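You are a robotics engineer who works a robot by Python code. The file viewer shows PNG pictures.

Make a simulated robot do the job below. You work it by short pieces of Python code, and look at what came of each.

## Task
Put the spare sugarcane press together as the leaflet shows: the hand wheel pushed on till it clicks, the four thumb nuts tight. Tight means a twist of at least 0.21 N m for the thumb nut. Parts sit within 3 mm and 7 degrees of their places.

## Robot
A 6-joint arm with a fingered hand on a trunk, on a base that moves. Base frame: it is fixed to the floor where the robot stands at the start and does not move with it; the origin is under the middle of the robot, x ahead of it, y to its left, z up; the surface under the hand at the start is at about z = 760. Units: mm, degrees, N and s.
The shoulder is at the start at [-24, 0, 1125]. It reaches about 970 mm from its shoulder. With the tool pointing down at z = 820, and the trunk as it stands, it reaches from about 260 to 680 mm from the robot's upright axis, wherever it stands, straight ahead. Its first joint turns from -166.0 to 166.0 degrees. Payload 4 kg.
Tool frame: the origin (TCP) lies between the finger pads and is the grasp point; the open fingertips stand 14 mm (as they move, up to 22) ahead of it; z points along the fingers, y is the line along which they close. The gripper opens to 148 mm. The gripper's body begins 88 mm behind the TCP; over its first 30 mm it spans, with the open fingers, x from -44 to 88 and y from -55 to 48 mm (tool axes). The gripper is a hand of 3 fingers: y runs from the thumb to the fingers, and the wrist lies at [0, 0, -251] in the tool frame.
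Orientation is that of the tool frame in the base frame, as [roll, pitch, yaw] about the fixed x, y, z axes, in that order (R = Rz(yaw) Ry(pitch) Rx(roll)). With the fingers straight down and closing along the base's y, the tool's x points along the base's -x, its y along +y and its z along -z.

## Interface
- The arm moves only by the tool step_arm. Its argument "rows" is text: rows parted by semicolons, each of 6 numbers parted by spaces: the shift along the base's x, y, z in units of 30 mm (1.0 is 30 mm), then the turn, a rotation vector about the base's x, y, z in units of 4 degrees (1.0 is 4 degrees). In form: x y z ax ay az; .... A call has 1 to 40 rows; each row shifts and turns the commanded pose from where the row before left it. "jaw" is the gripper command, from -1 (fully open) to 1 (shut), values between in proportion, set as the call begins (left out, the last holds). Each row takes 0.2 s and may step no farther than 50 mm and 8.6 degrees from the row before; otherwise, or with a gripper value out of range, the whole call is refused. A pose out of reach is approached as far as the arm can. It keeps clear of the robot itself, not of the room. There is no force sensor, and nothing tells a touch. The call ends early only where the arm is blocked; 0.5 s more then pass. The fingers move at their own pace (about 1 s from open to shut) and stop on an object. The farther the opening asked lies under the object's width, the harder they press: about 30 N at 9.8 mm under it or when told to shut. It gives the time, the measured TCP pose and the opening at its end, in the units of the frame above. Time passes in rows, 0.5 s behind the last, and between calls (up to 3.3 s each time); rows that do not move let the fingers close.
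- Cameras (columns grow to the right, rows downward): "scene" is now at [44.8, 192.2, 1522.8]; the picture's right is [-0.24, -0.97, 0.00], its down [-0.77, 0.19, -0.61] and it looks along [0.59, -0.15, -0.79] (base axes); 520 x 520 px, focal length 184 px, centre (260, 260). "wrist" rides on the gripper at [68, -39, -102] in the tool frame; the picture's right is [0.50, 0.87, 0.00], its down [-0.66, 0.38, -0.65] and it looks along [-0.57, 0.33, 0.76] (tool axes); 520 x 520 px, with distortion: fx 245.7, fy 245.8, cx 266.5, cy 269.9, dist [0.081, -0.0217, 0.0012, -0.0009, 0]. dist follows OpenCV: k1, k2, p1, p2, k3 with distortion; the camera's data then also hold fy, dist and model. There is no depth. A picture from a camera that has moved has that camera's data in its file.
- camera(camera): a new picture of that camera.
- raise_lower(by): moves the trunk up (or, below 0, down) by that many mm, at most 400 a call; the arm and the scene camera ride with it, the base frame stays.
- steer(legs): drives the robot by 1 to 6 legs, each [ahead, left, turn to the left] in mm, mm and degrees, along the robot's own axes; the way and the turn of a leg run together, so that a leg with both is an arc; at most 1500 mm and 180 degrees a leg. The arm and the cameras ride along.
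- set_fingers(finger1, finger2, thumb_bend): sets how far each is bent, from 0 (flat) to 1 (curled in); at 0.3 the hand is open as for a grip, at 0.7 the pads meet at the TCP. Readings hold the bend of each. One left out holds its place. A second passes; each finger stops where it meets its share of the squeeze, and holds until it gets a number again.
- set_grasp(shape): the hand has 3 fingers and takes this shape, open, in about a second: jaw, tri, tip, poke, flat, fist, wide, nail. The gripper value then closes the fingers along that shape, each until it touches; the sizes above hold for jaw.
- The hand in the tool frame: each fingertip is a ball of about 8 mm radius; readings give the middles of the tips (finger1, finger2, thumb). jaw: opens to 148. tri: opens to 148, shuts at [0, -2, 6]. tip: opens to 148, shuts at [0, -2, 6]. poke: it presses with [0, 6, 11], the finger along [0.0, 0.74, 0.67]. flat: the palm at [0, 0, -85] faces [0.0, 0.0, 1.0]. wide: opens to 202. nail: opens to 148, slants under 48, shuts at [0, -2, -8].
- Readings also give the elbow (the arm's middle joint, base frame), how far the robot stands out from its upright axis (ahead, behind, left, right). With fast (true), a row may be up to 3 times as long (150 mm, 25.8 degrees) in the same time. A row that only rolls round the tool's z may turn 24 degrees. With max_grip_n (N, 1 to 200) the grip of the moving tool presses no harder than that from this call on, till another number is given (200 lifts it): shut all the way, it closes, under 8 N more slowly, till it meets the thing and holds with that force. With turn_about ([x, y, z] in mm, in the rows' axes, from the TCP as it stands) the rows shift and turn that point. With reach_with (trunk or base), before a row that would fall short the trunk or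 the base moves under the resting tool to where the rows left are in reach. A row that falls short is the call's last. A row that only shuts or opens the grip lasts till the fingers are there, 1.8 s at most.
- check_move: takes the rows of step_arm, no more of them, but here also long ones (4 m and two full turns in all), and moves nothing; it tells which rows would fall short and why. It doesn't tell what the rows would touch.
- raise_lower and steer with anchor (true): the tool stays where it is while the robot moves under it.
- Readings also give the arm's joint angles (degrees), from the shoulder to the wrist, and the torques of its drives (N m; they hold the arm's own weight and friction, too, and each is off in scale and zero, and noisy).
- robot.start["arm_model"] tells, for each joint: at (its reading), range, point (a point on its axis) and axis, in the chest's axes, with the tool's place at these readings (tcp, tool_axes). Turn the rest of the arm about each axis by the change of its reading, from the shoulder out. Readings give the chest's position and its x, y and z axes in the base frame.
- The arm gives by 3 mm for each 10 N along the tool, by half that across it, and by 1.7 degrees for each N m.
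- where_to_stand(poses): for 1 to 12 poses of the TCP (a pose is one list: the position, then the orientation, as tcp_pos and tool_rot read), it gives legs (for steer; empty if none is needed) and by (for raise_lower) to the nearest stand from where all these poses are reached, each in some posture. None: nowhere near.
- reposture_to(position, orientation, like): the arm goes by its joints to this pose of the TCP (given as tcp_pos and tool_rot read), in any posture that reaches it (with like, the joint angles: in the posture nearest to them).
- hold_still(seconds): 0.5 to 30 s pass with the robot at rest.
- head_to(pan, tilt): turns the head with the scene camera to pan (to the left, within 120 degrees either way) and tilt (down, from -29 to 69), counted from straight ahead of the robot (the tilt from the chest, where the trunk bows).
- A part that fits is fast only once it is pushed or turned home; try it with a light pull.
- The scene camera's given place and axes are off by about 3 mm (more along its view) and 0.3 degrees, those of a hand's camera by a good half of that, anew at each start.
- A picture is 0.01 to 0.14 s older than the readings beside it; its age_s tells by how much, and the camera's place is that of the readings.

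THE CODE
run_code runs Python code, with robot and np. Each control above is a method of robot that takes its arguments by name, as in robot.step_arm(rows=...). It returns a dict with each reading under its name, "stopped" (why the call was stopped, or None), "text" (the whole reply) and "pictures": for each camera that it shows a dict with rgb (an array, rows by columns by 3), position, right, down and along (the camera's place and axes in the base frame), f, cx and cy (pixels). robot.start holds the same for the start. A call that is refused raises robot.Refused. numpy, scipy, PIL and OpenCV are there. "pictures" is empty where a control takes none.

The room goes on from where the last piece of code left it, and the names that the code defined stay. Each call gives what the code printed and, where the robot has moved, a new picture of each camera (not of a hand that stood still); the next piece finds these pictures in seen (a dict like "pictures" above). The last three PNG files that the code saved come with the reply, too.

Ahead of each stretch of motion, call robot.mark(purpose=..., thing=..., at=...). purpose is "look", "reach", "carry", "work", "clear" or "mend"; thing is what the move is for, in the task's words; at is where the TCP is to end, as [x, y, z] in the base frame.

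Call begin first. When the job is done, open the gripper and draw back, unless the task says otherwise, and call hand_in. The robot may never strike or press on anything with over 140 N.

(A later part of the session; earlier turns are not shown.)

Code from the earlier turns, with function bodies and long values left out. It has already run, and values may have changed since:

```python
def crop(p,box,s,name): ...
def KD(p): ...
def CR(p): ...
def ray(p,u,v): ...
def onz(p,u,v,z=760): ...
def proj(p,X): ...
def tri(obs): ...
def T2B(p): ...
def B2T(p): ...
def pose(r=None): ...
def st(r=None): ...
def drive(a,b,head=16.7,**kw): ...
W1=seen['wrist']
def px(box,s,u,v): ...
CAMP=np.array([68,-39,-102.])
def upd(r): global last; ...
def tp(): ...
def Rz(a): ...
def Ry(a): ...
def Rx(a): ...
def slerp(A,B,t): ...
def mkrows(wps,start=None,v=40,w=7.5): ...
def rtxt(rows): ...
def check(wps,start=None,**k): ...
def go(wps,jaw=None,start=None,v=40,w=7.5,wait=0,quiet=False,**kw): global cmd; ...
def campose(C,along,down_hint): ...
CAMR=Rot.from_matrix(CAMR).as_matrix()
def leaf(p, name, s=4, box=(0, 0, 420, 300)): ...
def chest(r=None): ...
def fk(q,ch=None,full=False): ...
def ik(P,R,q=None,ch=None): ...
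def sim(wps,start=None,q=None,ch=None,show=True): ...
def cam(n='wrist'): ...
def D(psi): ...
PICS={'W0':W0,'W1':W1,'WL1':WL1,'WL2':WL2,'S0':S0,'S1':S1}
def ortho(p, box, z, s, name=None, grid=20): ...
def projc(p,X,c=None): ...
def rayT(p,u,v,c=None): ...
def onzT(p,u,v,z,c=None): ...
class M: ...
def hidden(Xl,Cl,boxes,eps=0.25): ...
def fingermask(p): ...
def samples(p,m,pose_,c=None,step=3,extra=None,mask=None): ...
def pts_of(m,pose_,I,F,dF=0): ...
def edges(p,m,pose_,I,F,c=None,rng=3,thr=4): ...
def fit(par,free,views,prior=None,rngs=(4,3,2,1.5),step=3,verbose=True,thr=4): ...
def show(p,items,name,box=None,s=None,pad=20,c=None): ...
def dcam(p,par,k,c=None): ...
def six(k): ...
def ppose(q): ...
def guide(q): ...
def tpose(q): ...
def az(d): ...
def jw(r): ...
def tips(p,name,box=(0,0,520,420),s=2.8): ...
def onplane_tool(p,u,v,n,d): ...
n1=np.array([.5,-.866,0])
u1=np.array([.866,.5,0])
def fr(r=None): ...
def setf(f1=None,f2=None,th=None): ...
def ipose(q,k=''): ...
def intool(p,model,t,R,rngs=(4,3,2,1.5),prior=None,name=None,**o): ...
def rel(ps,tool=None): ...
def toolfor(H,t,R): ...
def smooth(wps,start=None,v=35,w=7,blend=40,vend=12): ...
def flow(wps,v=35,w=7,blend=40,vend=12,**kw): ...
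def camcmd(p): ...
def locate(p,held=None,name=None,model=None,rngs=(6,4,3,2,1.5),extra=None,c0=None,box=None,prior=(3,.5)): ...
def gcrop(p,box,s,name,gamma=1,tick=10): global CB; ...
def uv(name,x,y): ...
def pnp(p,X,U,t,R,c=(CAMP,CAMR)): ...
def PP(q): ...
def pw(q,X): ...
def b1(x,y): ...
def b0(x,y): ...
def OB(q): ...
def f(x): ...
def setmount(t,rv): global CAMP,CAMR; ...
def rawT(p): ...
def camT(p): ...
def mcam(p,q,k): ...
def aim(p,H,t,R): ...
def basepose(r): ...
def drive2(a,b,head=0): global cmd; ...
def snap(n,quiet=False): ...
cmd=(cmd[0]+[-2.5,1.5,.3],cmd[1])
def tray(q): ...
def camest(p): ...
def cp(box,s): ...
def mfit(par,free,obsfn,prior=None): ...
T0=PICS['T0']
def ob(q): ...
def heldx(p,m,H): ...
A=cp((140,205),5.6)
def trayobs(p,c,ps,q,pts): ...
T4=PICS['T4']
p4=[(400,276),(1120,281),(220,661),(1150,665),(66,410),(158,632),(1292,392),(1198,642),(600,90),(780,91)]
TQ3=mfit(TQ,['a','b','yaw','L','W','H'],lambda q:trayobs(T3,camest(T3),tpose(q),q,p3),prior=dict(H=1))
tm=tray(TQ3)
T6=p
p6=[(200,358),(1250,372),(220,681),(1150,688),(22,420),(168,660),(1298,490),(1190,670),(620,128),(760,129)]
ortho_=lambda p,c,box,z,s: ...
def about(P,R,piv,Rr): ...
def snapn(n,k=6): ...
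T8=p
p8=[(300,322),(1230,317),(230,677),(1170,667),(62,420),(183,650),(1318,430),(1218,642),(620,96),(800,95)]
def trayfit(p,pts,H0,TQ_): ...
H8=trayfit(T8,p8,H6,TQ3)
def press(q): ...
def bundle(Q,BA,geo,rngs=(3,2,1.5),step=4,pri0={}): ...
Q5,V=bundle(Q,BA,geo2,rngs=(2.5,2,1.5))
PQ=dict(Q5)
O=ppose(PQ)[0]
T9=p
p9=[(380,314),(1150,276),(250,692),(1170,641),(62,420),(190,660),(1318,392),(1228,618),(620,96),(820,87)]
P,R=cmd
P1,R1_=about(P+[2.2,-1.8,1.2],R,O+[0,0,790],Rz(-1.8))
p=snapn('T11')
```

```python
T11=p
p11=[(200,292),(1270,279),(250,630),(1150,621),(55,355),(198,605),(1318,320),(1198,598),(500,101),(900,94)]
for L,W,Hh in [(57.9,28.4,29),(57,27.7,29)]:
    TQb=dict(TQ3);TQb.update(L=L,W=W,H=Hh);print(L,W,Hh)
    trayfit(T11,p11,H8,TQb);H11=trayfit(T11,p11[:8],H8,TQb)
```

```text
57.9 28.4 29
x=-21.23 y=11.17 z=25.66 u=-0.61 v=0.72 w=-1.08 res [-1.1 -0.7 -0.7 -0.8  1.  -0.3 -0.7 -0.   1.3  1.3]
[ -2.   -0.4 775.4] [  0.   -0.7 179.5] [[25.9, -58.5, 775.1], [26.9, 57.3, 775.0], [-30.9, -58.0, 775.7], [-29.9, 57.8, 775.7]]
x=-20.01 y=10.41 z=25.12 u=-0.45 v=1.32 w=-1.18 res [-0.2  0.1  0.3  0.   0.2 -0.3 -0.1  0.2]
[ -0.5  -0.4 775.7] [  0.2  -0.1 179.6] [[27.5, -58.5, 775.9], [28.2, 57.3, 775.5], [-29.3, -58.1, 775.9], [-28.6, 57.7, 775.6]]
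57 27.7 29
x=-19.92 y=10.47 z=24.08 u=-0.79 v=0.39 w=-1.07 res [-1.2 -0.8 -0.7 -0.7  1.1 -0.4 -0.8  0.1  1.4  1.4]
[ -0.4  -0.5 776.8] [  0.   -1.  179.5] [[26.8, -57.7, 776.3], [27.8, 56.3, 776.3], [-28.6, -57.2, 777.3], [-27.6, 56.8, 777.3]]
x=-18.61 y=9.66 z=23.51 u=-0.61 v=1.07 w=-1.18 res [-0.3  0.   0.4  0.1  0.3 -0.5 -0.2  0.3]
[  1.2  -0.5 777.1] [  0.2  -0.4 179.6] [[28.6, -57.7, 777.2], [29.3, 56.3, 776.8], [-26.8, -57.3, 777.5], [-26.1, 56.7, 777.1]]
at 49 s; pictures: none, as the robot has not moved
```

```python
def onplane_tool(p,u,v,n,d):
    C,r_=rayT(p,u,v,(CAMP,CAMR));n=np.array(n,float);return C+r_*(d-C@n)/(r_@n)
for nm,th,f1 in [('G5',[(135,242),(220,231)],[(382,243),(318,215)]),('T4',[(112,237),(199.5,222)],[(400,240),(333,211)]),('T1',[(90,233),(184,215)],[(426,236),(359,202)]),('G1',[(35,228),(118,185)],[(470,232),(407,184)]),('W1',[(48,229),(67,163)],[(479,231),(458,164)])]:
    pp=PICS[nm];o=[]
    for u,v in th: X=onplane_tool(pp,u,v,[1,0,0],11);o+=[-X[1],X[2]]
    for u,v in f1: X=onplane_tool(pp,u,v,n1,11);o+=[X@u1,X[2]]
    print(nm,np.array(o),fr(pp.get('rd',robot.start))[[2,0]].ravel())
gcrop(T0,(190,100,290,190),11,'a.png');gcrop(W1,(375,100,435,195),11,'b.png');gcrop(T4,(0,265,70,335),12,'c.png',.6)
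```

```text
G5 [ 48.8 -42.3  26.2 -18.   47.4 -41.9  32.5 -11. ] [12.5  3.8 15.7  5. ]
T4 [ 54.1 -43.8  34.6 -18.4  51.7 -43.6  38.4 -13.4] [24.1  5.4 21.2  5.1]
T1 [ 58.7 -45.4  40.6 -18.5  57.2 -45.9  48.  -15.7] [31.6  5.8 32.5  6. ]
G1 [ 67.5 -50.3  62.9 -18.8  64.8 -50.1  63.3 -18.6] [61.2  6.8 56.1  7.4]
W1 [ 65.6 -49.2  76.9 -19.6  66.2 -50.8  76.9 -20.8] [82.3  6.2 81.8  5.7]
at 49 s; pictures: a.png, b.png, c.png
```

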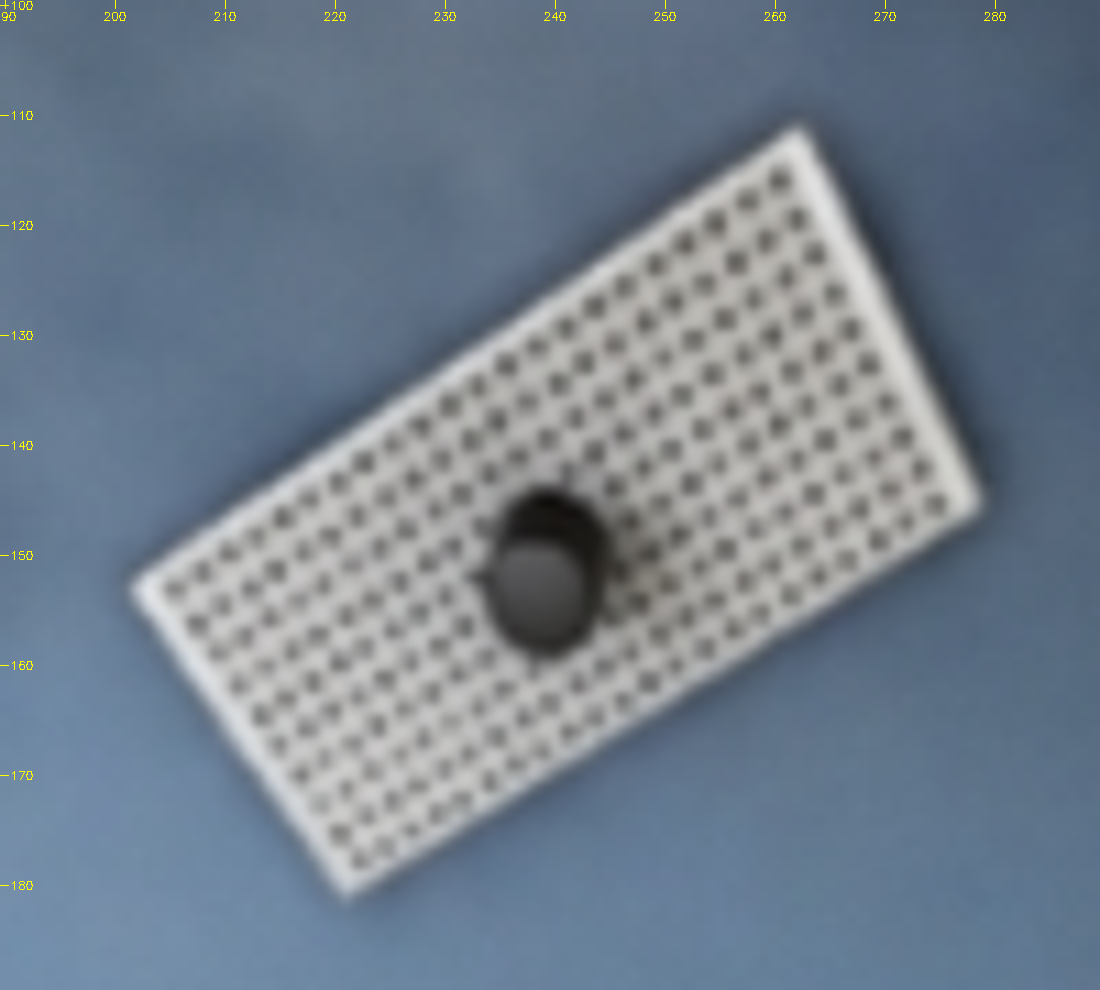

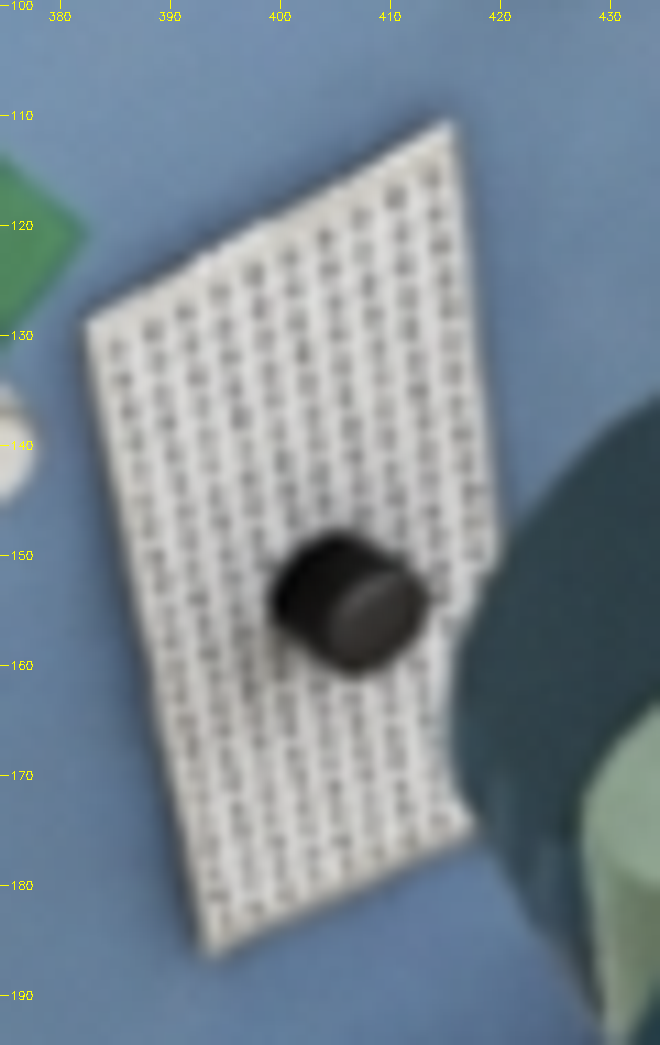

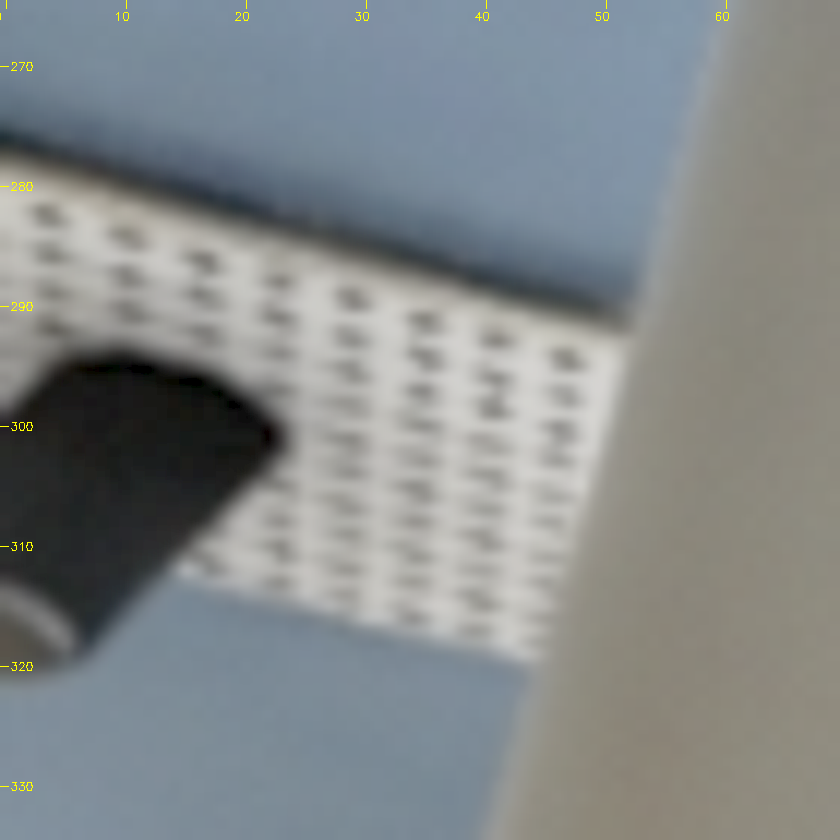

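```python
def sieve(q):
    m=M();m.cube(-q['W'],q['W'],-q['L'],q['L'],0,q['h'],bottom=False,vert=False)
    m.circ((0,0,q['H']),q['r'],n=16);m.circ((0,0,q['h']),q['r'],n=16)
    k=q['r']*.92;m.occ(-k*.75,k*.75,-k*.75,k*.75,0,q['H']);m.occ(-k,k,-k*.4,k*.4,0,q['H']);m.occ(-k*.4,k*.4,-k,k,0,q['H'])
    return m
SQ=dict(a=589,b=-124,yaw=-31.6,L=53.5,W=24.5,h=2,H=22,r=7.5,z=760)
a0=cp((190,100),11);a1=cp((375,100),11);a4=cp((0,265),12)
c0=mcam(T0,Q5,'T0_');c1=mcam(W1,Q5,'W1_');c4=mcam(T4,Q5,'T4_')
def ob(q):
    t,R=tpose(q);w=lambda *x: R@np.array(x,float)+t;W=q['W'];L=q['L'];h=q['h']
    return [(T0,c0,w(W,L,h),a0(985,505)),(T0,c0,w(-W,L,h),a0(800,124)),(T0,c0,w(-W,-L,h),a0(130,588)),(T0,c0,w(W,-L,h),a0(346,902)),(T0,c0,w(0,0,q['H']),a0(543,597)),
      (W1,c1,w(-W,-L,h),a1(455,117)),(W1,c1,w(W,-L,h),a1(83,322)),(W1,c1,w(W,L,h),a1(207,960)),(W1,c1,w(0,0,q['H']),a1(372,617)),(T4,c4,w(0,0,q['H']),a4(5,628)),(T4,c4,(w(W,L,h),w(W,-L,h)),a4(400,265)),(T4,c4,(w(-W,L,h),w(-W,-L,h)),a4(400,628))]
SQ=mfit(SQ,['a','b','yaw','L','W','H','z'],ob)
SQ=fit(SQ,['a','b','yaw','L','W','H','z','r'],[(pp,lambda q,c=c:(sieve(q),tpose(q),c)) for pp,c in [(T0,c0),(W1,c1),(T4,c4)]],step=1.5,rngs=(2,1.5))
show(T0,[(sieve(SQ),tpose(SQ),c0)],'a.png')
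RR=[8,14,23,32,58,82]
KN=np.array([[45,-41],[48,-42],[53,-43.7],[58,-45.6],[66,-50],[66,-50]]);DP=np.array([[24,-13],[29,-14.5],[37,-16],[45,-17],[63,-18.7],[77,-20]])
FDIR=[az(30),az(150),az(270)]
def handpts(rs):
    out=[]
    for r_,u in zip(rs,FDIR):
        kn=[np.interp(r_,RR,KN[:,i]) for i in (0,1)];dp=[np.interp(r_,RR,DP[:,i]) for i in (0,1)]
        ch=[(r_+1.5,6,9.5),(dp[0],dp[1],10.5),(kn[0],kn[1],12),(41,-90,14)]
        for i in range(3):
            for t in np.linspace(0,1,7):
                c=np.array(ch[i])*(1-t)+np.array(ch[i+1])*t;out.append(np.r_[u*c[0]+[0,0,c[1]],c[2],i])
        for z in(-103,-120): out.append(np.r_[u*40+[0,0,z],18,3])
    for a in range(0,360,15):
        for z in (-93,-110,-130,-160,-190): out.append(np.r_[az(a)*40+[0,0,z],8,3])
    for x,y in [(0,0),(15,15),(-15,15),(15,-15),(-15,-15),(28,0),(-28,0),(0,28),(0,-28)]: out.append([x,y,-93,8,3])
    for d in (55,68,82):
        for s in (-9,9):
            for z in (-99,-115): out.append(np.r_[az(-30)*d+az(60)*s+[0,0,z],11,4])
    return np.array(out)
def obstacles(extra=()):
    q=PQ;B=[];g=q['gi'];o=g+q['t']
    for s in(1,-1):
        for e in (1,-1):
            B.append(('post',(e*q['sh'],e*q['po'],s*g,s*o,q['zb'],q['zt'])));B.append(('stud',(e*q['sa']-4,e*q['sa']+4,s*(g+o)/2-4,s*(g+o)/2+4,q['zt'],q['zu'])))
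        B.append(('plate',(-q['po'],q['po'],s*g,s*o,q['zb'],q['zs'])));B.append(('gwall',(q['pa']-34.5,q['pa']+34.5,s*22,s*26.5,q['zf'],q['zf']+31)));B.append(('leg',(-102,-62,s*34,s*46,q['zb'],q['zf'])))
    B+=[('shelf',(q['f0'],q['f1'],-50,50,q['zf']-6,q['zf'])),('guide',(q['pa']-34.5,q['pa']+34.5,-51,51,q['zf'],q['zf']+4)),('base',(q['a0'],q['a1'],-120,120,760,q['zb']))]
    return B+list(extra)+OBX
OBX=[('trayF',(-29,-26,-58,58,774,804)),('trayR',(26,29,-58,58,774,804))]
def clear(P,R,rs,extra=(),pts=None,n=3,pr=True):
    hp=handpts(rs) if pts is None else pts;X=hp[:,:3]@R.T+P-O;res=[]
    for nm,b in obstacles(extra):
        lo=np.minimum(b[0::2],b[1::2]);hi=np.maximum(b[0::2],b[1::2]);e=np.maximum(lo-X,X-hi)
        d=np.linalg.norm(np.maximum(e,0),axis=1)+np.minimum(e.max(1),0)-hp[:,3];k=d.argmin();res.append((round(float(d[k]),1),nm,['tip','mid','prox','body','cam'][int(hp[k,4])]))
    res.sort()
    if pr: print(np.round(P-O,1),res[:n])
    return res[0][0]
P,R=T11['loc']
for d in [(0,0,0),(2,0,8),(7,0,15),(22,0,28),(60,0,60)]: clear(P+d,R,(32,64,32))
for tl in (0,10,15,20):
    print(tl);clear(O+[0,0,812],Ry(tl)@D(-210),(15,15,15));clear(O+[0,0,812],Ry(tl)@D(-210),(21,21,21));clear(O+[0,0,827],Ry(tl)@D(-210),(15,15,15))
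```

```text
a=591.91 b=-125.04 yaw=-30.98 L=53.34 W=24.48 H=22.52 z=761.84 res [-0.6  0.3 -0.5 -0.1 -0.7 -0.1 -0.4  0.1 -0.6 -0.  -0.4 -0.4 -0.5 -0.3 -0.2 -0.8 -0.  -0.1 -1.5 -1.5 -0.6  0.2]
a=592.37(0.09) b=-124.28(0.11) yaw=-31.15(0.15) L=53.32(0.13) W=24.42(0.08) H=23.50(0.35) z=762.29(0.11) r=7.18(0.18) | n [168, 103, 77] rms 0.19
a.png box [181, 91, 298, 200] s 10
[ 24.7  -2.3 798.1] [(1.2, 'trayR', 'tip'), (2.0, 'trayF', 'tip'), (6.6, 'base', 'tip')]
[ 26.7  -2.3 806.1] [(1.2, 'trayF', 'tip'), (3.2, 'trayR', 'tip'), (9.4, 'shelf', 'mid')]
[ 31.7  -2.3 813.1] [(2.3, 'trayF', 'tip'), (8.3, 'trayR', 'tip'), (9.5, 'guide', 'mid')]
[ 46.7  -2.3 826.1] [(15.2, 'trayF', 'tip'), (21.2, 'guide', 'mid'), (22.7, 'post', 'body')]
[ 84.7  -2.3 858.1] [(36.8, 'post', 'body'), (42.1, 'post', 'body'), (46.6, 'trayR', 'tip')]
0
[  0.   0. 812.] [(-10.3, 'guide', 'prox'), (-7.0, 'shelf', 'prox'), (-0.6, 'trayF', 'tip')]
[  0.   0. 812.] [(-11.2, 'guide', 'prox'), (-8.7, 'shelf', 'prox'), (-5.5, 'trayF', 'tip')]
[  0.   0. 827.] [(-12.2, 'guide', 'prox'), (-8.9, 'shelf', 'prox'), (6.2, 'gwall', 'body')]
10
[  0.   0. 812.] [(-0.7, 'guide', 'prox'), (0.5, 'trayF', 'tip'), (1.8, 'shelf', 'prox')]
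[  0.   0. 812.] [(-3.0, 'guide', 'prox'), (-2.9, 'trayF', 'tip'), (-1.2, 'shelf', 'prox')]
[  0.   0. 827.] [(-4.6, 'guide', 'mid'), (-1.8, 'shelf', 'mid'), (11.2, 'gwall', 'mid')]
15
[  0.   0. 812.] [(1.2, 'trayF', 'tip'), (4.0, 'guide', 'prox'), (5.8, 'shelf', 'mid')]
[  0.   0. 812.] [(-1.0, 'trayF', 'tip'), (1.0, 'guide', 'prox'), (2.3, 'shelf', 'mid')]
[  0.   0. 827.] [(-1.4, 'guide', 'mid'), (2.7, 'shelf', 'mid'), (12.4, 'gwall', 'mid')]
20
[  0.   0. 812.] [(2.1, 'trayF', 'tip'), (5.6, 'trayR', 'tip'), (7.8, 'guide', 'prox')]
[  0.   0. 812.] [(0.9, 'trayF', 'tip'), (3.2, 'trayR', 'tip'), (4.6, 'guide', 'mid')]
[  0.   0. 827.] [(3.3, 'guide', 'mid'), (7.6, 'shelf', 'mid'), (14.8, 'gwall', 'mid')]
at 49 s; pictures: a.png
```

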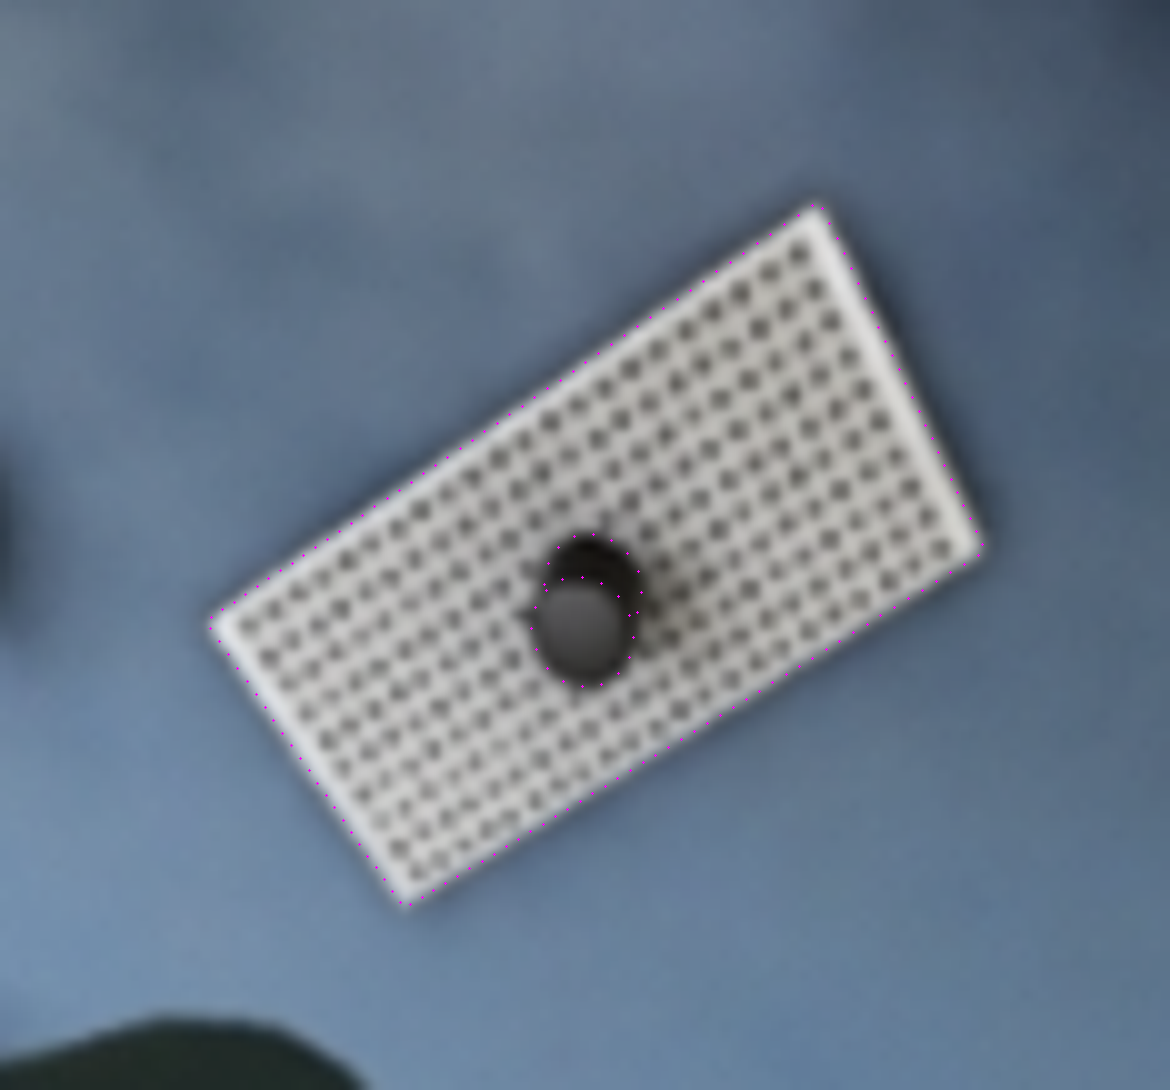

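```python
def pathclear(wps,rs,extra=(),off=np.zeros(3),pts=None):
    best=[]
    for P,R,*_ in wps: best.append((clear(np.array(P)+off,R,rs,extra,pts,pr=False),np.round(P,0).tolist()))
    print('min clearance',sorted(best)[:2])
P,R=cmd
Rs=Rz(-31.15)@Ry(10)@D(-210)
K=np.array([592.4,-124.3,764.3+13.2])   # middle of the three tips
Ps=K-Rs@[0,0,6]
robot.mark(purpose='clear',thing='juice tray',at=T2B(P+[60,0,60]).tolist())
r=go([(P+[1.5,0,8],R,8),(P+[6,0,16],R,10),(P+[22,0,30],R,22)],start=cmd,quiet=True)
wps=smooth([([765,-362,890],None),([765,-230,905],Rz(-15)@Ry(10)@D(-210)),([640,-130,880],Rs),(Ps+[0,0,45],Rs)],vend=20)
pathclear(wps,(32,64,32));sim(wps[::4]+[(Ps,Rs)])
robot.mark(purpose='reach',thing='sieve',at=T2B(Ps).tolist())
r=go(wps,start=cmd,w=8.5,jaw=jw(26))
print(r['shape'],r['bend'],fr())
p=snapn('V1',3);sm=sieve(SQ)
q=fit(SQ,['a','b','yaw','z'],[(p,lambda q:(sieve(q),tpose(q),camest(p)))],step=1.5,rngs=(5,3,2,1.5))
show(p,[(sm,tpose(q),camest(p))],'a.png')
```

```text
min clearance [(14.6, [765.0, -279.0, 899.0]), (15.2, [765.0, -314.0, 895.0])]
[ 693.1 -367.9  839.4] [28.4 41.9 95.4  2.  42.7 91.7] 
[ 765.  -313.8  895.5] [ 20.7  41.3  83.4   1.6  56.2 104.8] 
[ 722.3 -195.8  896.5] [ 10.7  33.3  99.5   4.1  49.7 126.9] 
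[ 620.  -127.8  857.9] [  4.9  27.3 123.1   9.7  31.4 137.5] 
[ 593.3 -124.8  783.4] [  4.7  37.1 126.1  15.8  18.9 131.1] 
t 53.5 tcpT [ 594.  -123.2  828.6] rotT [174.7   8.3 -61.7] w 35.9 J [4.4, 29.8, 0.0, 127.5, 11.1, 24.5, 136.5] base [ 273.  -116.7] 17.0 chest [ 218.7 -115.  1129.6] [-275.0, 42.0]
  err [0.7 1.7 0.2] [-0.4  0.1 -0.1]
jaw [0.6, 0.6, 0.61] [[25.7  6.1]
 [25.8  5.4]
 [26.3  5.9]]
V1 cam-cmd [2.5 2.7 0.3] [-0.4, -0.16, -0.09] read-cmd [0.7 1.7 0.2] fk-cmd [0.9 0.3 1. ] mean [1.  1.6 0.5]
a=590.97(0.08) b=-123.79(0.07) yaw=-31.16(0.07) z=761.54(0.16) | n [290] rms 0.27
a.png box [158, 125, 375, 232] s 5.53
at 53 s; pictures: scene, wrist, a.png
```

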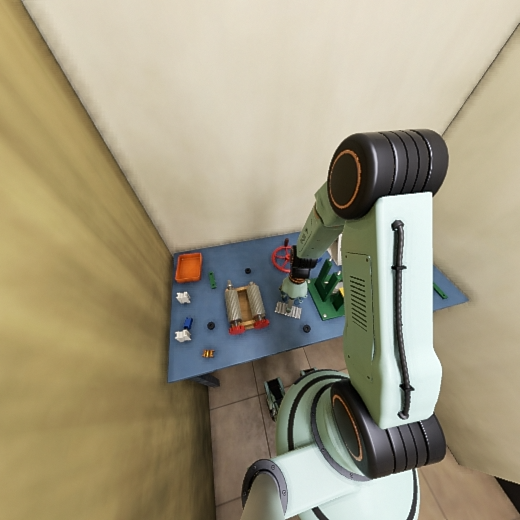

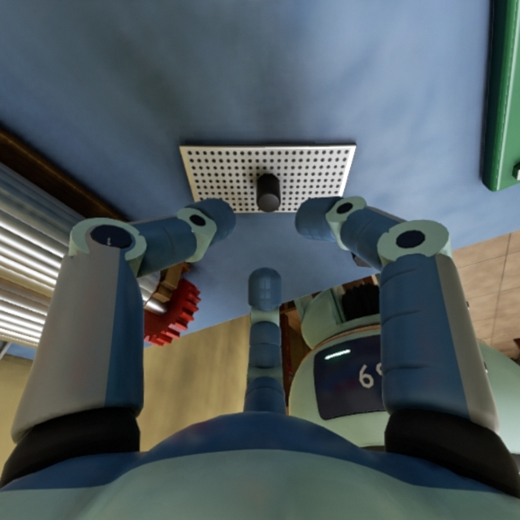

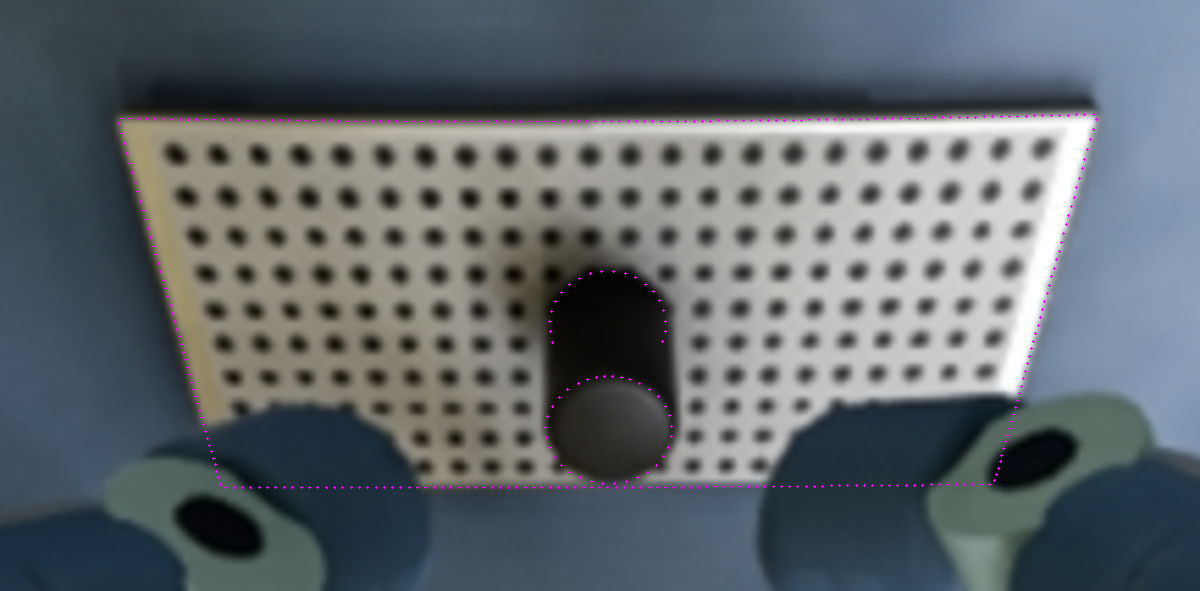

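```python
off=p['est']-cmd[0]
K=np.array([q['a'],q['b'],q['z']+2+14.5]);Ps=K-Rs@[0,0,6]-off
r=go([(Ps+[0,0,14],Rs,18),(Ps,Rs,8)],start=cmd)
r=go([],start=cmd,jaw=1,max_grip_n=10,wait=2)
print(r['bend'],r['fingertips'])
p=snapn('V2',3)
C,Rc=camest(p);Rt=Rc@CAMR.T
Hs=intool(p,sm,*rel(tpose(q),(C-Rt@CAMP,Rt)),name='a.png',rngs=(6,4,3,2,1.5))
```

```text
t 54.7 tcpT [ 592.6 -124.9  783.4] rotT [174.6   8.3 -61.8] w 35.9 J [4.5, 36.9, 0.0, 126.3, 14.3, 18.8, 132.8] base [ 273.1 -116.7] 17.0 chest [ 218.8 -115.  1129.6] [-275.0, 42.0]
  err [ 1.8  1.  -0.1] [-0.5  0.1 -0.2]
t 56.4 tcpT [ 592.6 -124.9  783.3] rotT [174.5   8.2 -61.6] w 12.3 J [4.5, 36.9, 0.0, 126.3, 14.3, 18.7, 132.9] base [ 273.  -116.7] 17.0 chest [ 218.8 -115.  1129.6] [-275.0, 42.0]
  err [ 1.8  1.  -0.2] [-0.6  0.2 -0. ]
[0.67, 0.67, 0.67] [[12.4, 7.5, 4.5], [-12.3, 7.4, 5.0], [-0.3, -12.0, 4.9]]
V2 cam-cmd [2.6 0.7 0.6] [-0.44, -0.06, -0.01] read-cmd [ 1.8  1.  -0.2] fk-cmd [1.5 0.2 0.7] mean [1.6 0.6 0.4]
x=2.03(0.21) y=0.73(0.18) z=20.97(0.20) u=-0.01(0.85) v=-1.74(0.74) w=0.42(0.31) | n [221] rms 0.21
a.png box [137, 168, 395, 284] s 4.65
at 56 s; pictures: scene, wrist, a.png
```

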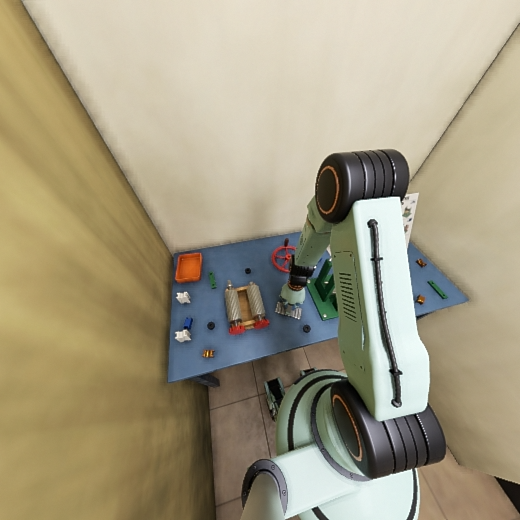

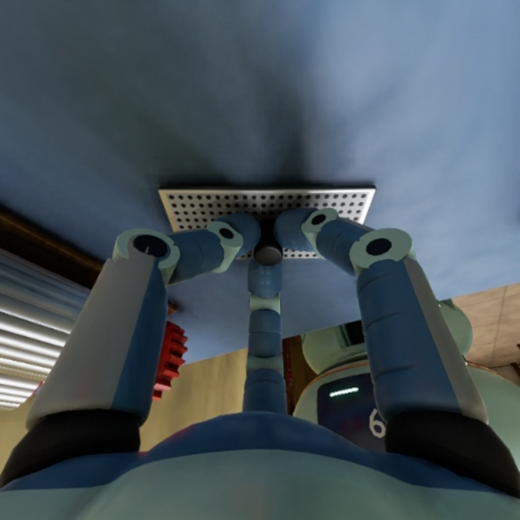

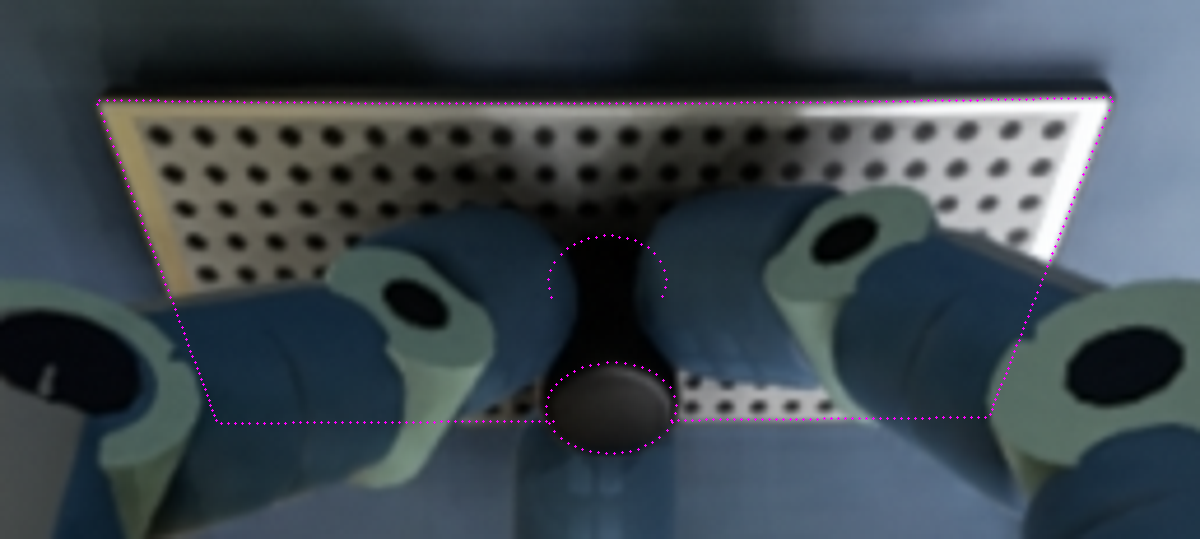

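```python
for x,y in [(232,538),(300,538),(1092,531),(1158,530)]:
    C,d=rayT(T11,*A(x,y),T11['cloc']);print('ledge',C+d*(O[0]-26.8-C[0])/d[0]-O)
Rp=Ry(16)@D(-210)
wps=smooth([(cmd[0]+[0,0,45],None),([660,-140,880],None),([770,-225,900],Rz(-12)@Rp),([768,-360,885],Rp),([700,-365,860],Rp),(O+[16,0,838],Rp)])
pathclear(wps,(14,14,14));sim(wps[::5])
hp=np.array([np.r_[Hs[0]+Hs[1]@[x,y,0],2,0] for x in(-24,0,24) for y in(-53,-25,0,25,53)]);pathclear(wps,None,pts=hp)
robot.mark(purpose='carry',thing='sieve',at=T2B(O+[0,0,813]).tolist())
r=go(wps,start=cmd,w=8.5)
p=snapn('V3',3);print(fr())
Hs=intool(p,sm,*Hs,rngs=(6,4,3,2,1.5))
TR=(O+[-.5,-.4,775.2],Rz(179.6))
locate(p,(sm,Hs),'a.png',rngs=(5,3,2,1.5),prior=(1,.15),box=(0,40,520,420),extra=[(tm,TR)]);
```

```text
ledge [-26.8  57.  792.3]
ledge [-26.8  48.6 792.5]
ledge [-26.8 -47.9 793.3]
ledge [-26.8 -55.7 793.3]
min clearance [(16.6, [648.0, -365.0, 838.0]), (21.5, [659.0, -365.0, 843.0])]
[ 590.8 -125.9  795.3] [  4.9  35.1 127.   14.9  20.  131.7] 
[ 685.3 -159.7  884.5] [  7.9  30.7 107.9   6.4  44.9 133.8] 
[ 769.  -289.2  892.9] [ 17.3  46.   75.3  -0.9  67.2 109.3] 
[ 682.6 -364.9  852.6] [26.4 43.5 90.1 -4.6 54.  96.5] 
min clearance [(9.0, [648.0, -365.0, 838.0]), (15.5, [659.0, -365.0, 843.0])]
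t 60.6 tcpT [ 649.  -364.8  839.1] rotT [171.8  13.3 -30.8] w 11.6 J [27.9, 41.8, 0.0, 97.4, -5.5, 47.8, 95.9] base [ 273.  -116.7] 17.0 chest [ 218.7 -115.  1129.6] [-275.0, 42.0]
  err [0.8 0.1 1.1] [-0.3 -0.4  0.2]
V3 cam-cmd [ 1.9 -1.5  1.1] [-0.24, -0.41, 0.26] read-cmd [0.8 0.1 1.1] fk-cmd [ 1.4 -1.3  0.8] mean [ 1.  -0.9  1. ]
[[15.3  5.9]
 [14.4  5. ]
 [12.2  5.2]]
x=1.48(0.20) y=1.18(0.24) z=20.92(0.25) u=-1.32(0.94) v=-1.79(1.01) w=-2.29(0.37) | n [207] rms 0.34
Ax=0.38(0.04) Ay=2.43(0.08) Az=-0.53(0.08) Au=-0.02(0.02) Av=-0.10(0.02) Aw=-0.07(0.02) | n [1037] rms 0.29
tool [ 650.7 -363.9  838.4] tool-cmd [2.43, 0.98, 0.43] [-0.26, -0.5, 0.2]
held rel press [13.51, -0.86, 818.09] [1.09, 9.41, 2.01]
a.png box [0, 40, 520, 420] s 2.31
at 61 s; pictures: scene, wrist, a.png
```

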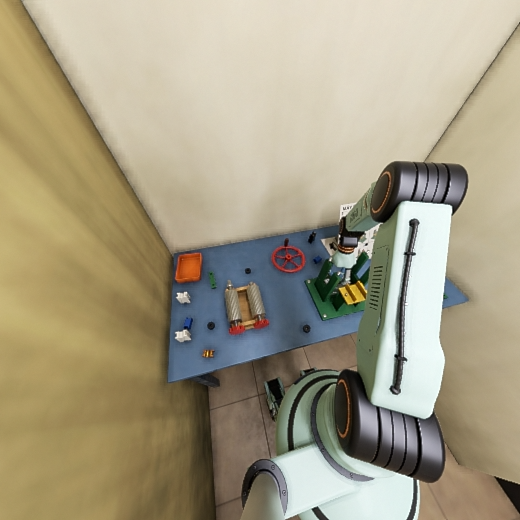

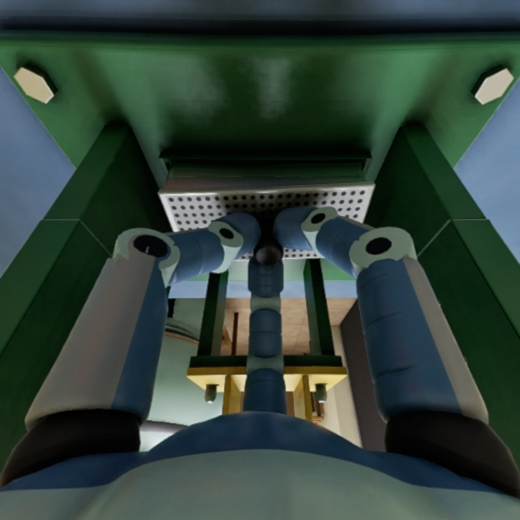

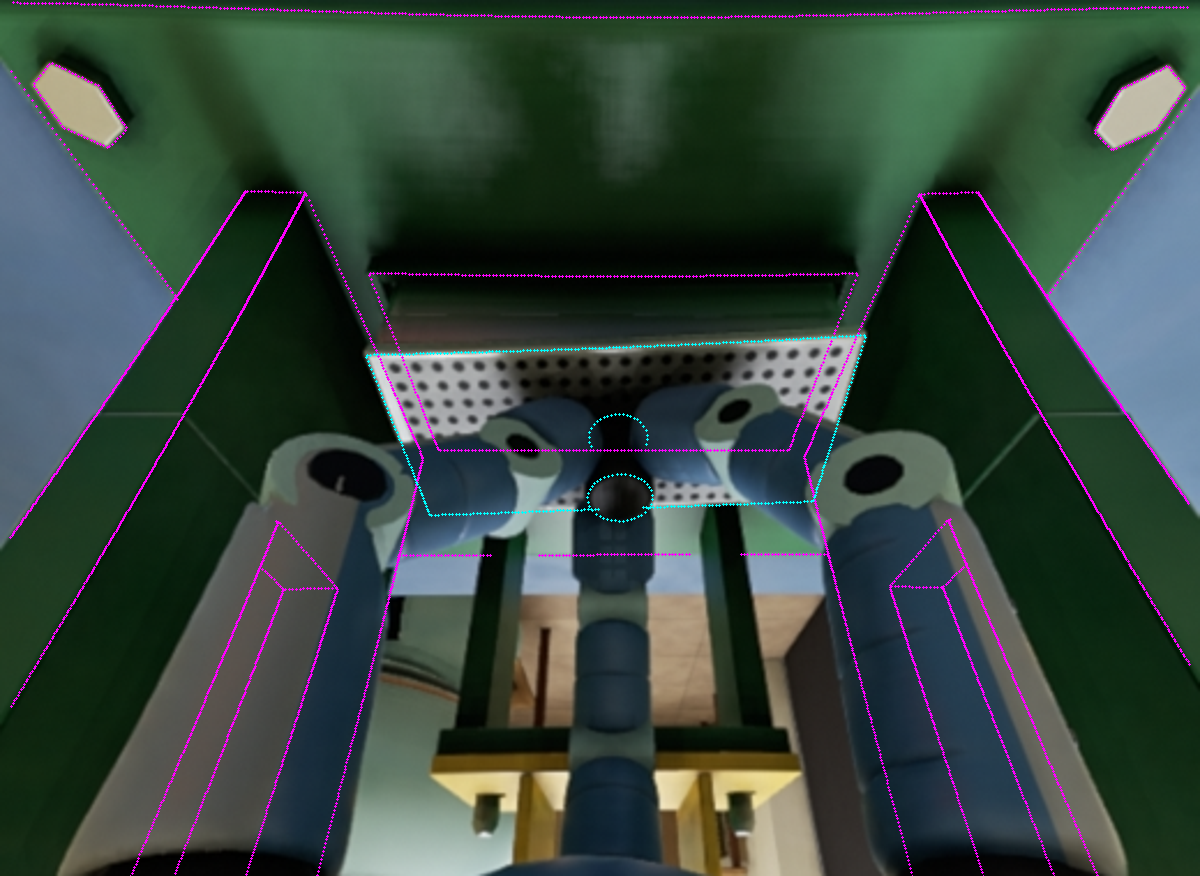

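```python
Rsv=Ry(10)
W=[aim(p,Hs,(x,-.4,z),Rsv@Rz(-.3)) for x,z in [(4,812),(.6,808.5),(.4,797)]]
offp=p['loc'][0]-p['cmd'][0]
for P,R in W: clear(P+offp,R,(15,14.4,12.2))
r=go([(W[0][0],W[0][1],10),(W[1][0],W[1][1],6),(W[2][0],W[2][1],4)],start=cmd)
p=snapn('V4',3);print(fr())
Hs2=intool(p,sm,*Hs,rngs=(4,3,2,1.5))
locate(p,(sm,Hs2),'a.png',rngs=(5,3,2,1.5),prior=(1,.15),box=(120,130,420,330),extra=[(tm,TR)]);
```

```text
[  9.2   1.7 832.2] [(9.6, 'guide', 'mid'), (13.8, 'trayR', 'tip'), (14.2, 'shelf', 'mid')]
[  5.8   1.7 828.7] [(6.1, 'guide', 'mid'), (10.4, 'shelf', 'mid'), (12.8, 'trayR', 'tip')]
[  5.6   1.7 817.2] [(5.6, 'trayR', 'tip'), (8.6, 'guide', 'mid'), (9.5, 'trayF', 'tip')]
t 62.3 tcpT [ 636.8 -364.8  817.3] rotT [170.3  13.3 -33.5] w 11.8 J [27.9, 43.4, 0.0, 99.4, -7.1, 44.8, 99.9] base [ 273.1 -116.7] 17.0 chest [ 219.1 -115.3 1129.5] [-275.0, 42.0]
  err [ 1.4 -0.6  0.5] [-0.4 -0.2 -0. ]
V4 cam-cmd [1.4 1.2 1. ] [-0.33, -0.21, 0.06] read-cmd [ 1.4 -0.6  0.5] fk-cmd [ 0.4 -0.9  0.5] mean [ 0.7 -0.1  0.7]
[[13.5  4.8]
 [17.   6.1]
 [10.5  5.2]]
x=3.06(0.21) y=0.63(0.21) z=20.19(0.16) u=5.40(0.61) v=9.31(0.80) w=0.06(0.34) | n [199] rms 0.37
Ax=-0.78(0.05) Ay=0.19(0.10) Az=2.09(0.10) Au=-0.10(0.03) Av=-0.30(0.03) Aw=-0.16(0.03) | n [790] rms 0.26
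tool [ 636.5 -362.7  819.3] tool-cmd [1.04, 1.53, 2.53] [-0.43, -0.51, -0.1]
held rel press [0.76, -0.27, 799.36] [-0.53, -0.76, -0.42]
a.png box [120, 130, 420, 330] s 4.0
at 62 s; pictures: scene, wrist, a.png
```

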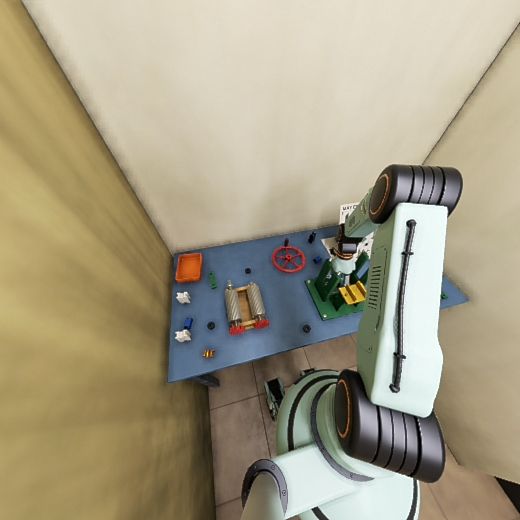

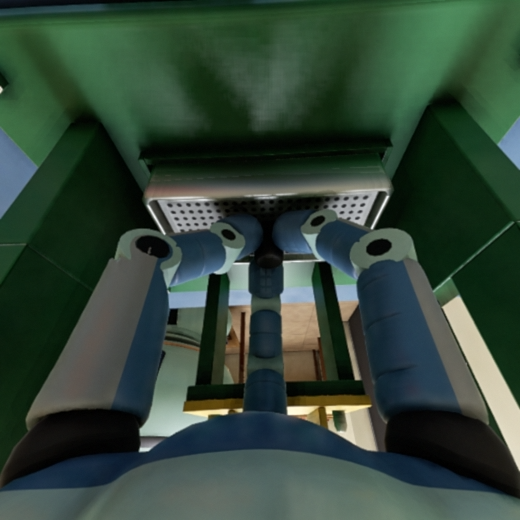

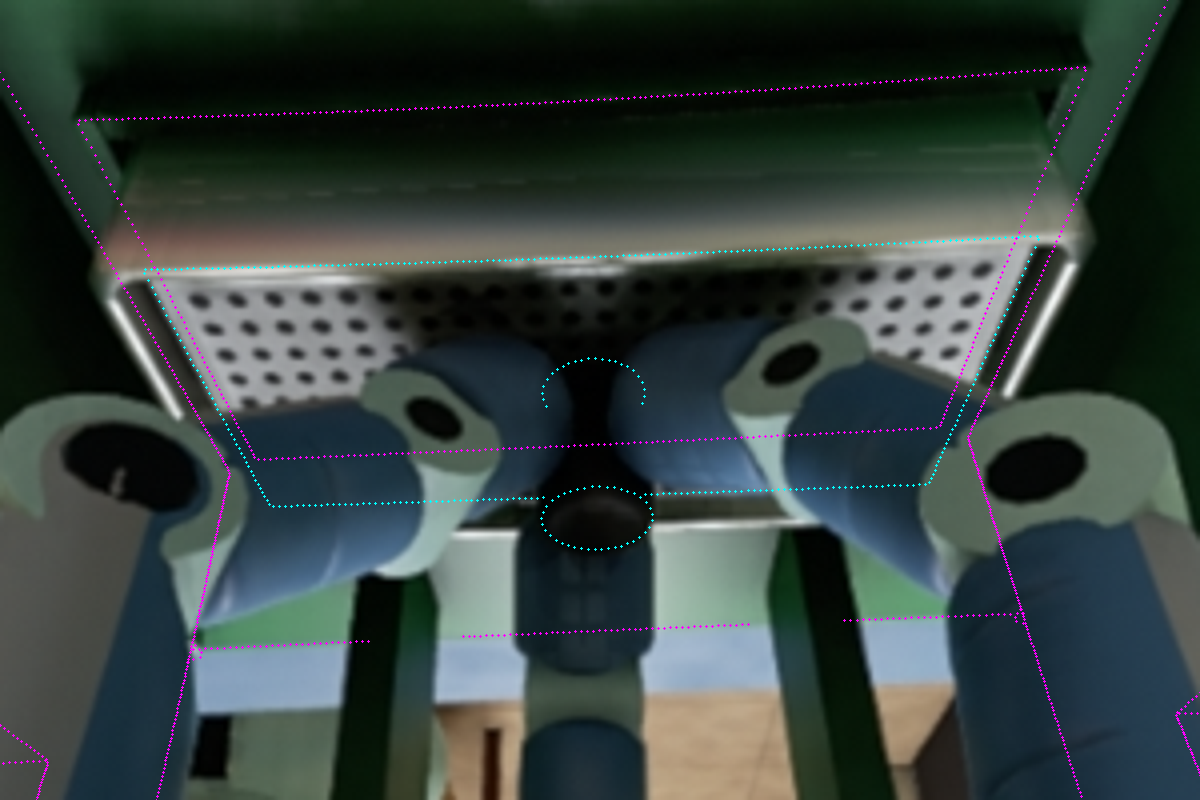

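```python
P,R=cmd
robot.mark(purpose='clear',thing='sieve',at=T2B(P+[70,0,60]).tolist())
r=go([],start=cmd,jaw=jw(20.5),wait=2,quiet=True);print(fr())
for d in [(0,0,0),(2,0,10),(9,0,20),(30,0,36)]: clear(P+d+offp,R,(20.5,20.5,20.5))
r=flow([(P+[2,0,10],R),(P+[9,0,21],R),(P+[40,0,42],R)],vend=8,v=20)
p=snapn('V5',3)
locate(p,None,rngs=(5,3,2,1.5),prior=(1,.15),extra=[(tm,TR)])
q=dict(x=O[0],y=O[1],z=797,u=0,v=0,w=0)
q=fit(q,list(q),[(p,lambda q:(sm,ipose(q),p['cloc']),dict(extra=[(tm,TR)]))],step=1.5,prior=dict(u=2,v=2))
show(p,[(sm,ipose(q)),(tm,TR)],'a.png',c=p['cloc'])
gcrop(PICS['R1'],(255,0,335,90),11,'b.png',.8);gcrop(PICS['G1'],(110,240,185,305),14,'c.png',.7)
```

```text
[[20.6  6.2]
 [20.9  5.9]
 [20.5  5.9]]
[  5.6   1.7 817.2] [(1.6, 'trayR', 'tip'), (5.0, 'guide', 'mid'), (6.8, 'trayF', 'tip')]
[  7.6   1.7 827.2] [(5.0, 'guide', 'mid'), (7.1, 'trayR', 'tip'), (9.3, 'shelf', 'mid')]
[ 14.6   1.7 837.2] [(13.3, 'guide', 'mid'), (14.5, 'trayR', 'tip'), (15.4, 'post', 'mid')]
[ 35.6   1.7 853.2] [(23.5, 'post', 'body'), (25.5, 'post', 'mid'), (31.6, 'stud', 'body')]
t 65.0 tcpT [ 677.1 -363.8  858.4] rotT [170.2  13.4 -33.5] w 24.8 J [26.2, 42.2, 0.0, 91.5, -6.0, 54.0, 100.1] base [ 273.1 -116.7] 17.0 chest [ 218.9 -115.  1129.6] [-275.0, 42.0]
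  err [ 1.7  0.4 -0.4] [-0.4 -0.1 -0. ]
V5 cam-cmd [2.  1.3 1.2] [-0.36, -0.18, -0.04] read-cmd [ 1.7  0.4 -0.4] fk-cmd [ 1.4 -1.1  0.8] mean [1.4 0.2 0.5]
Ax=-0.27(0.13) Ay=0.24(0.19) Az=-0.81(0.14) Au=-0.20(0.04) Av=-0.09(0.06) Aw=0.09(0.04) | n [598] rms 0.26
tool [ 677.3 -363.1  859.1] tool-cmd [1.8, 1.08, 0.25] [-0.56, -0.27, 0.05]
x=641.17(0.52) y=-364.45(0.18) z=802.73(0.49) u=1.52(0.66) v=-1.53(0.35) w=-2.13(0.62) | n [173] rms 0.23
a.png box [162, 150, 370, 273] s 5.77
at 65 s; pictures: scene, wrist, a.png, b.png, c.png
```

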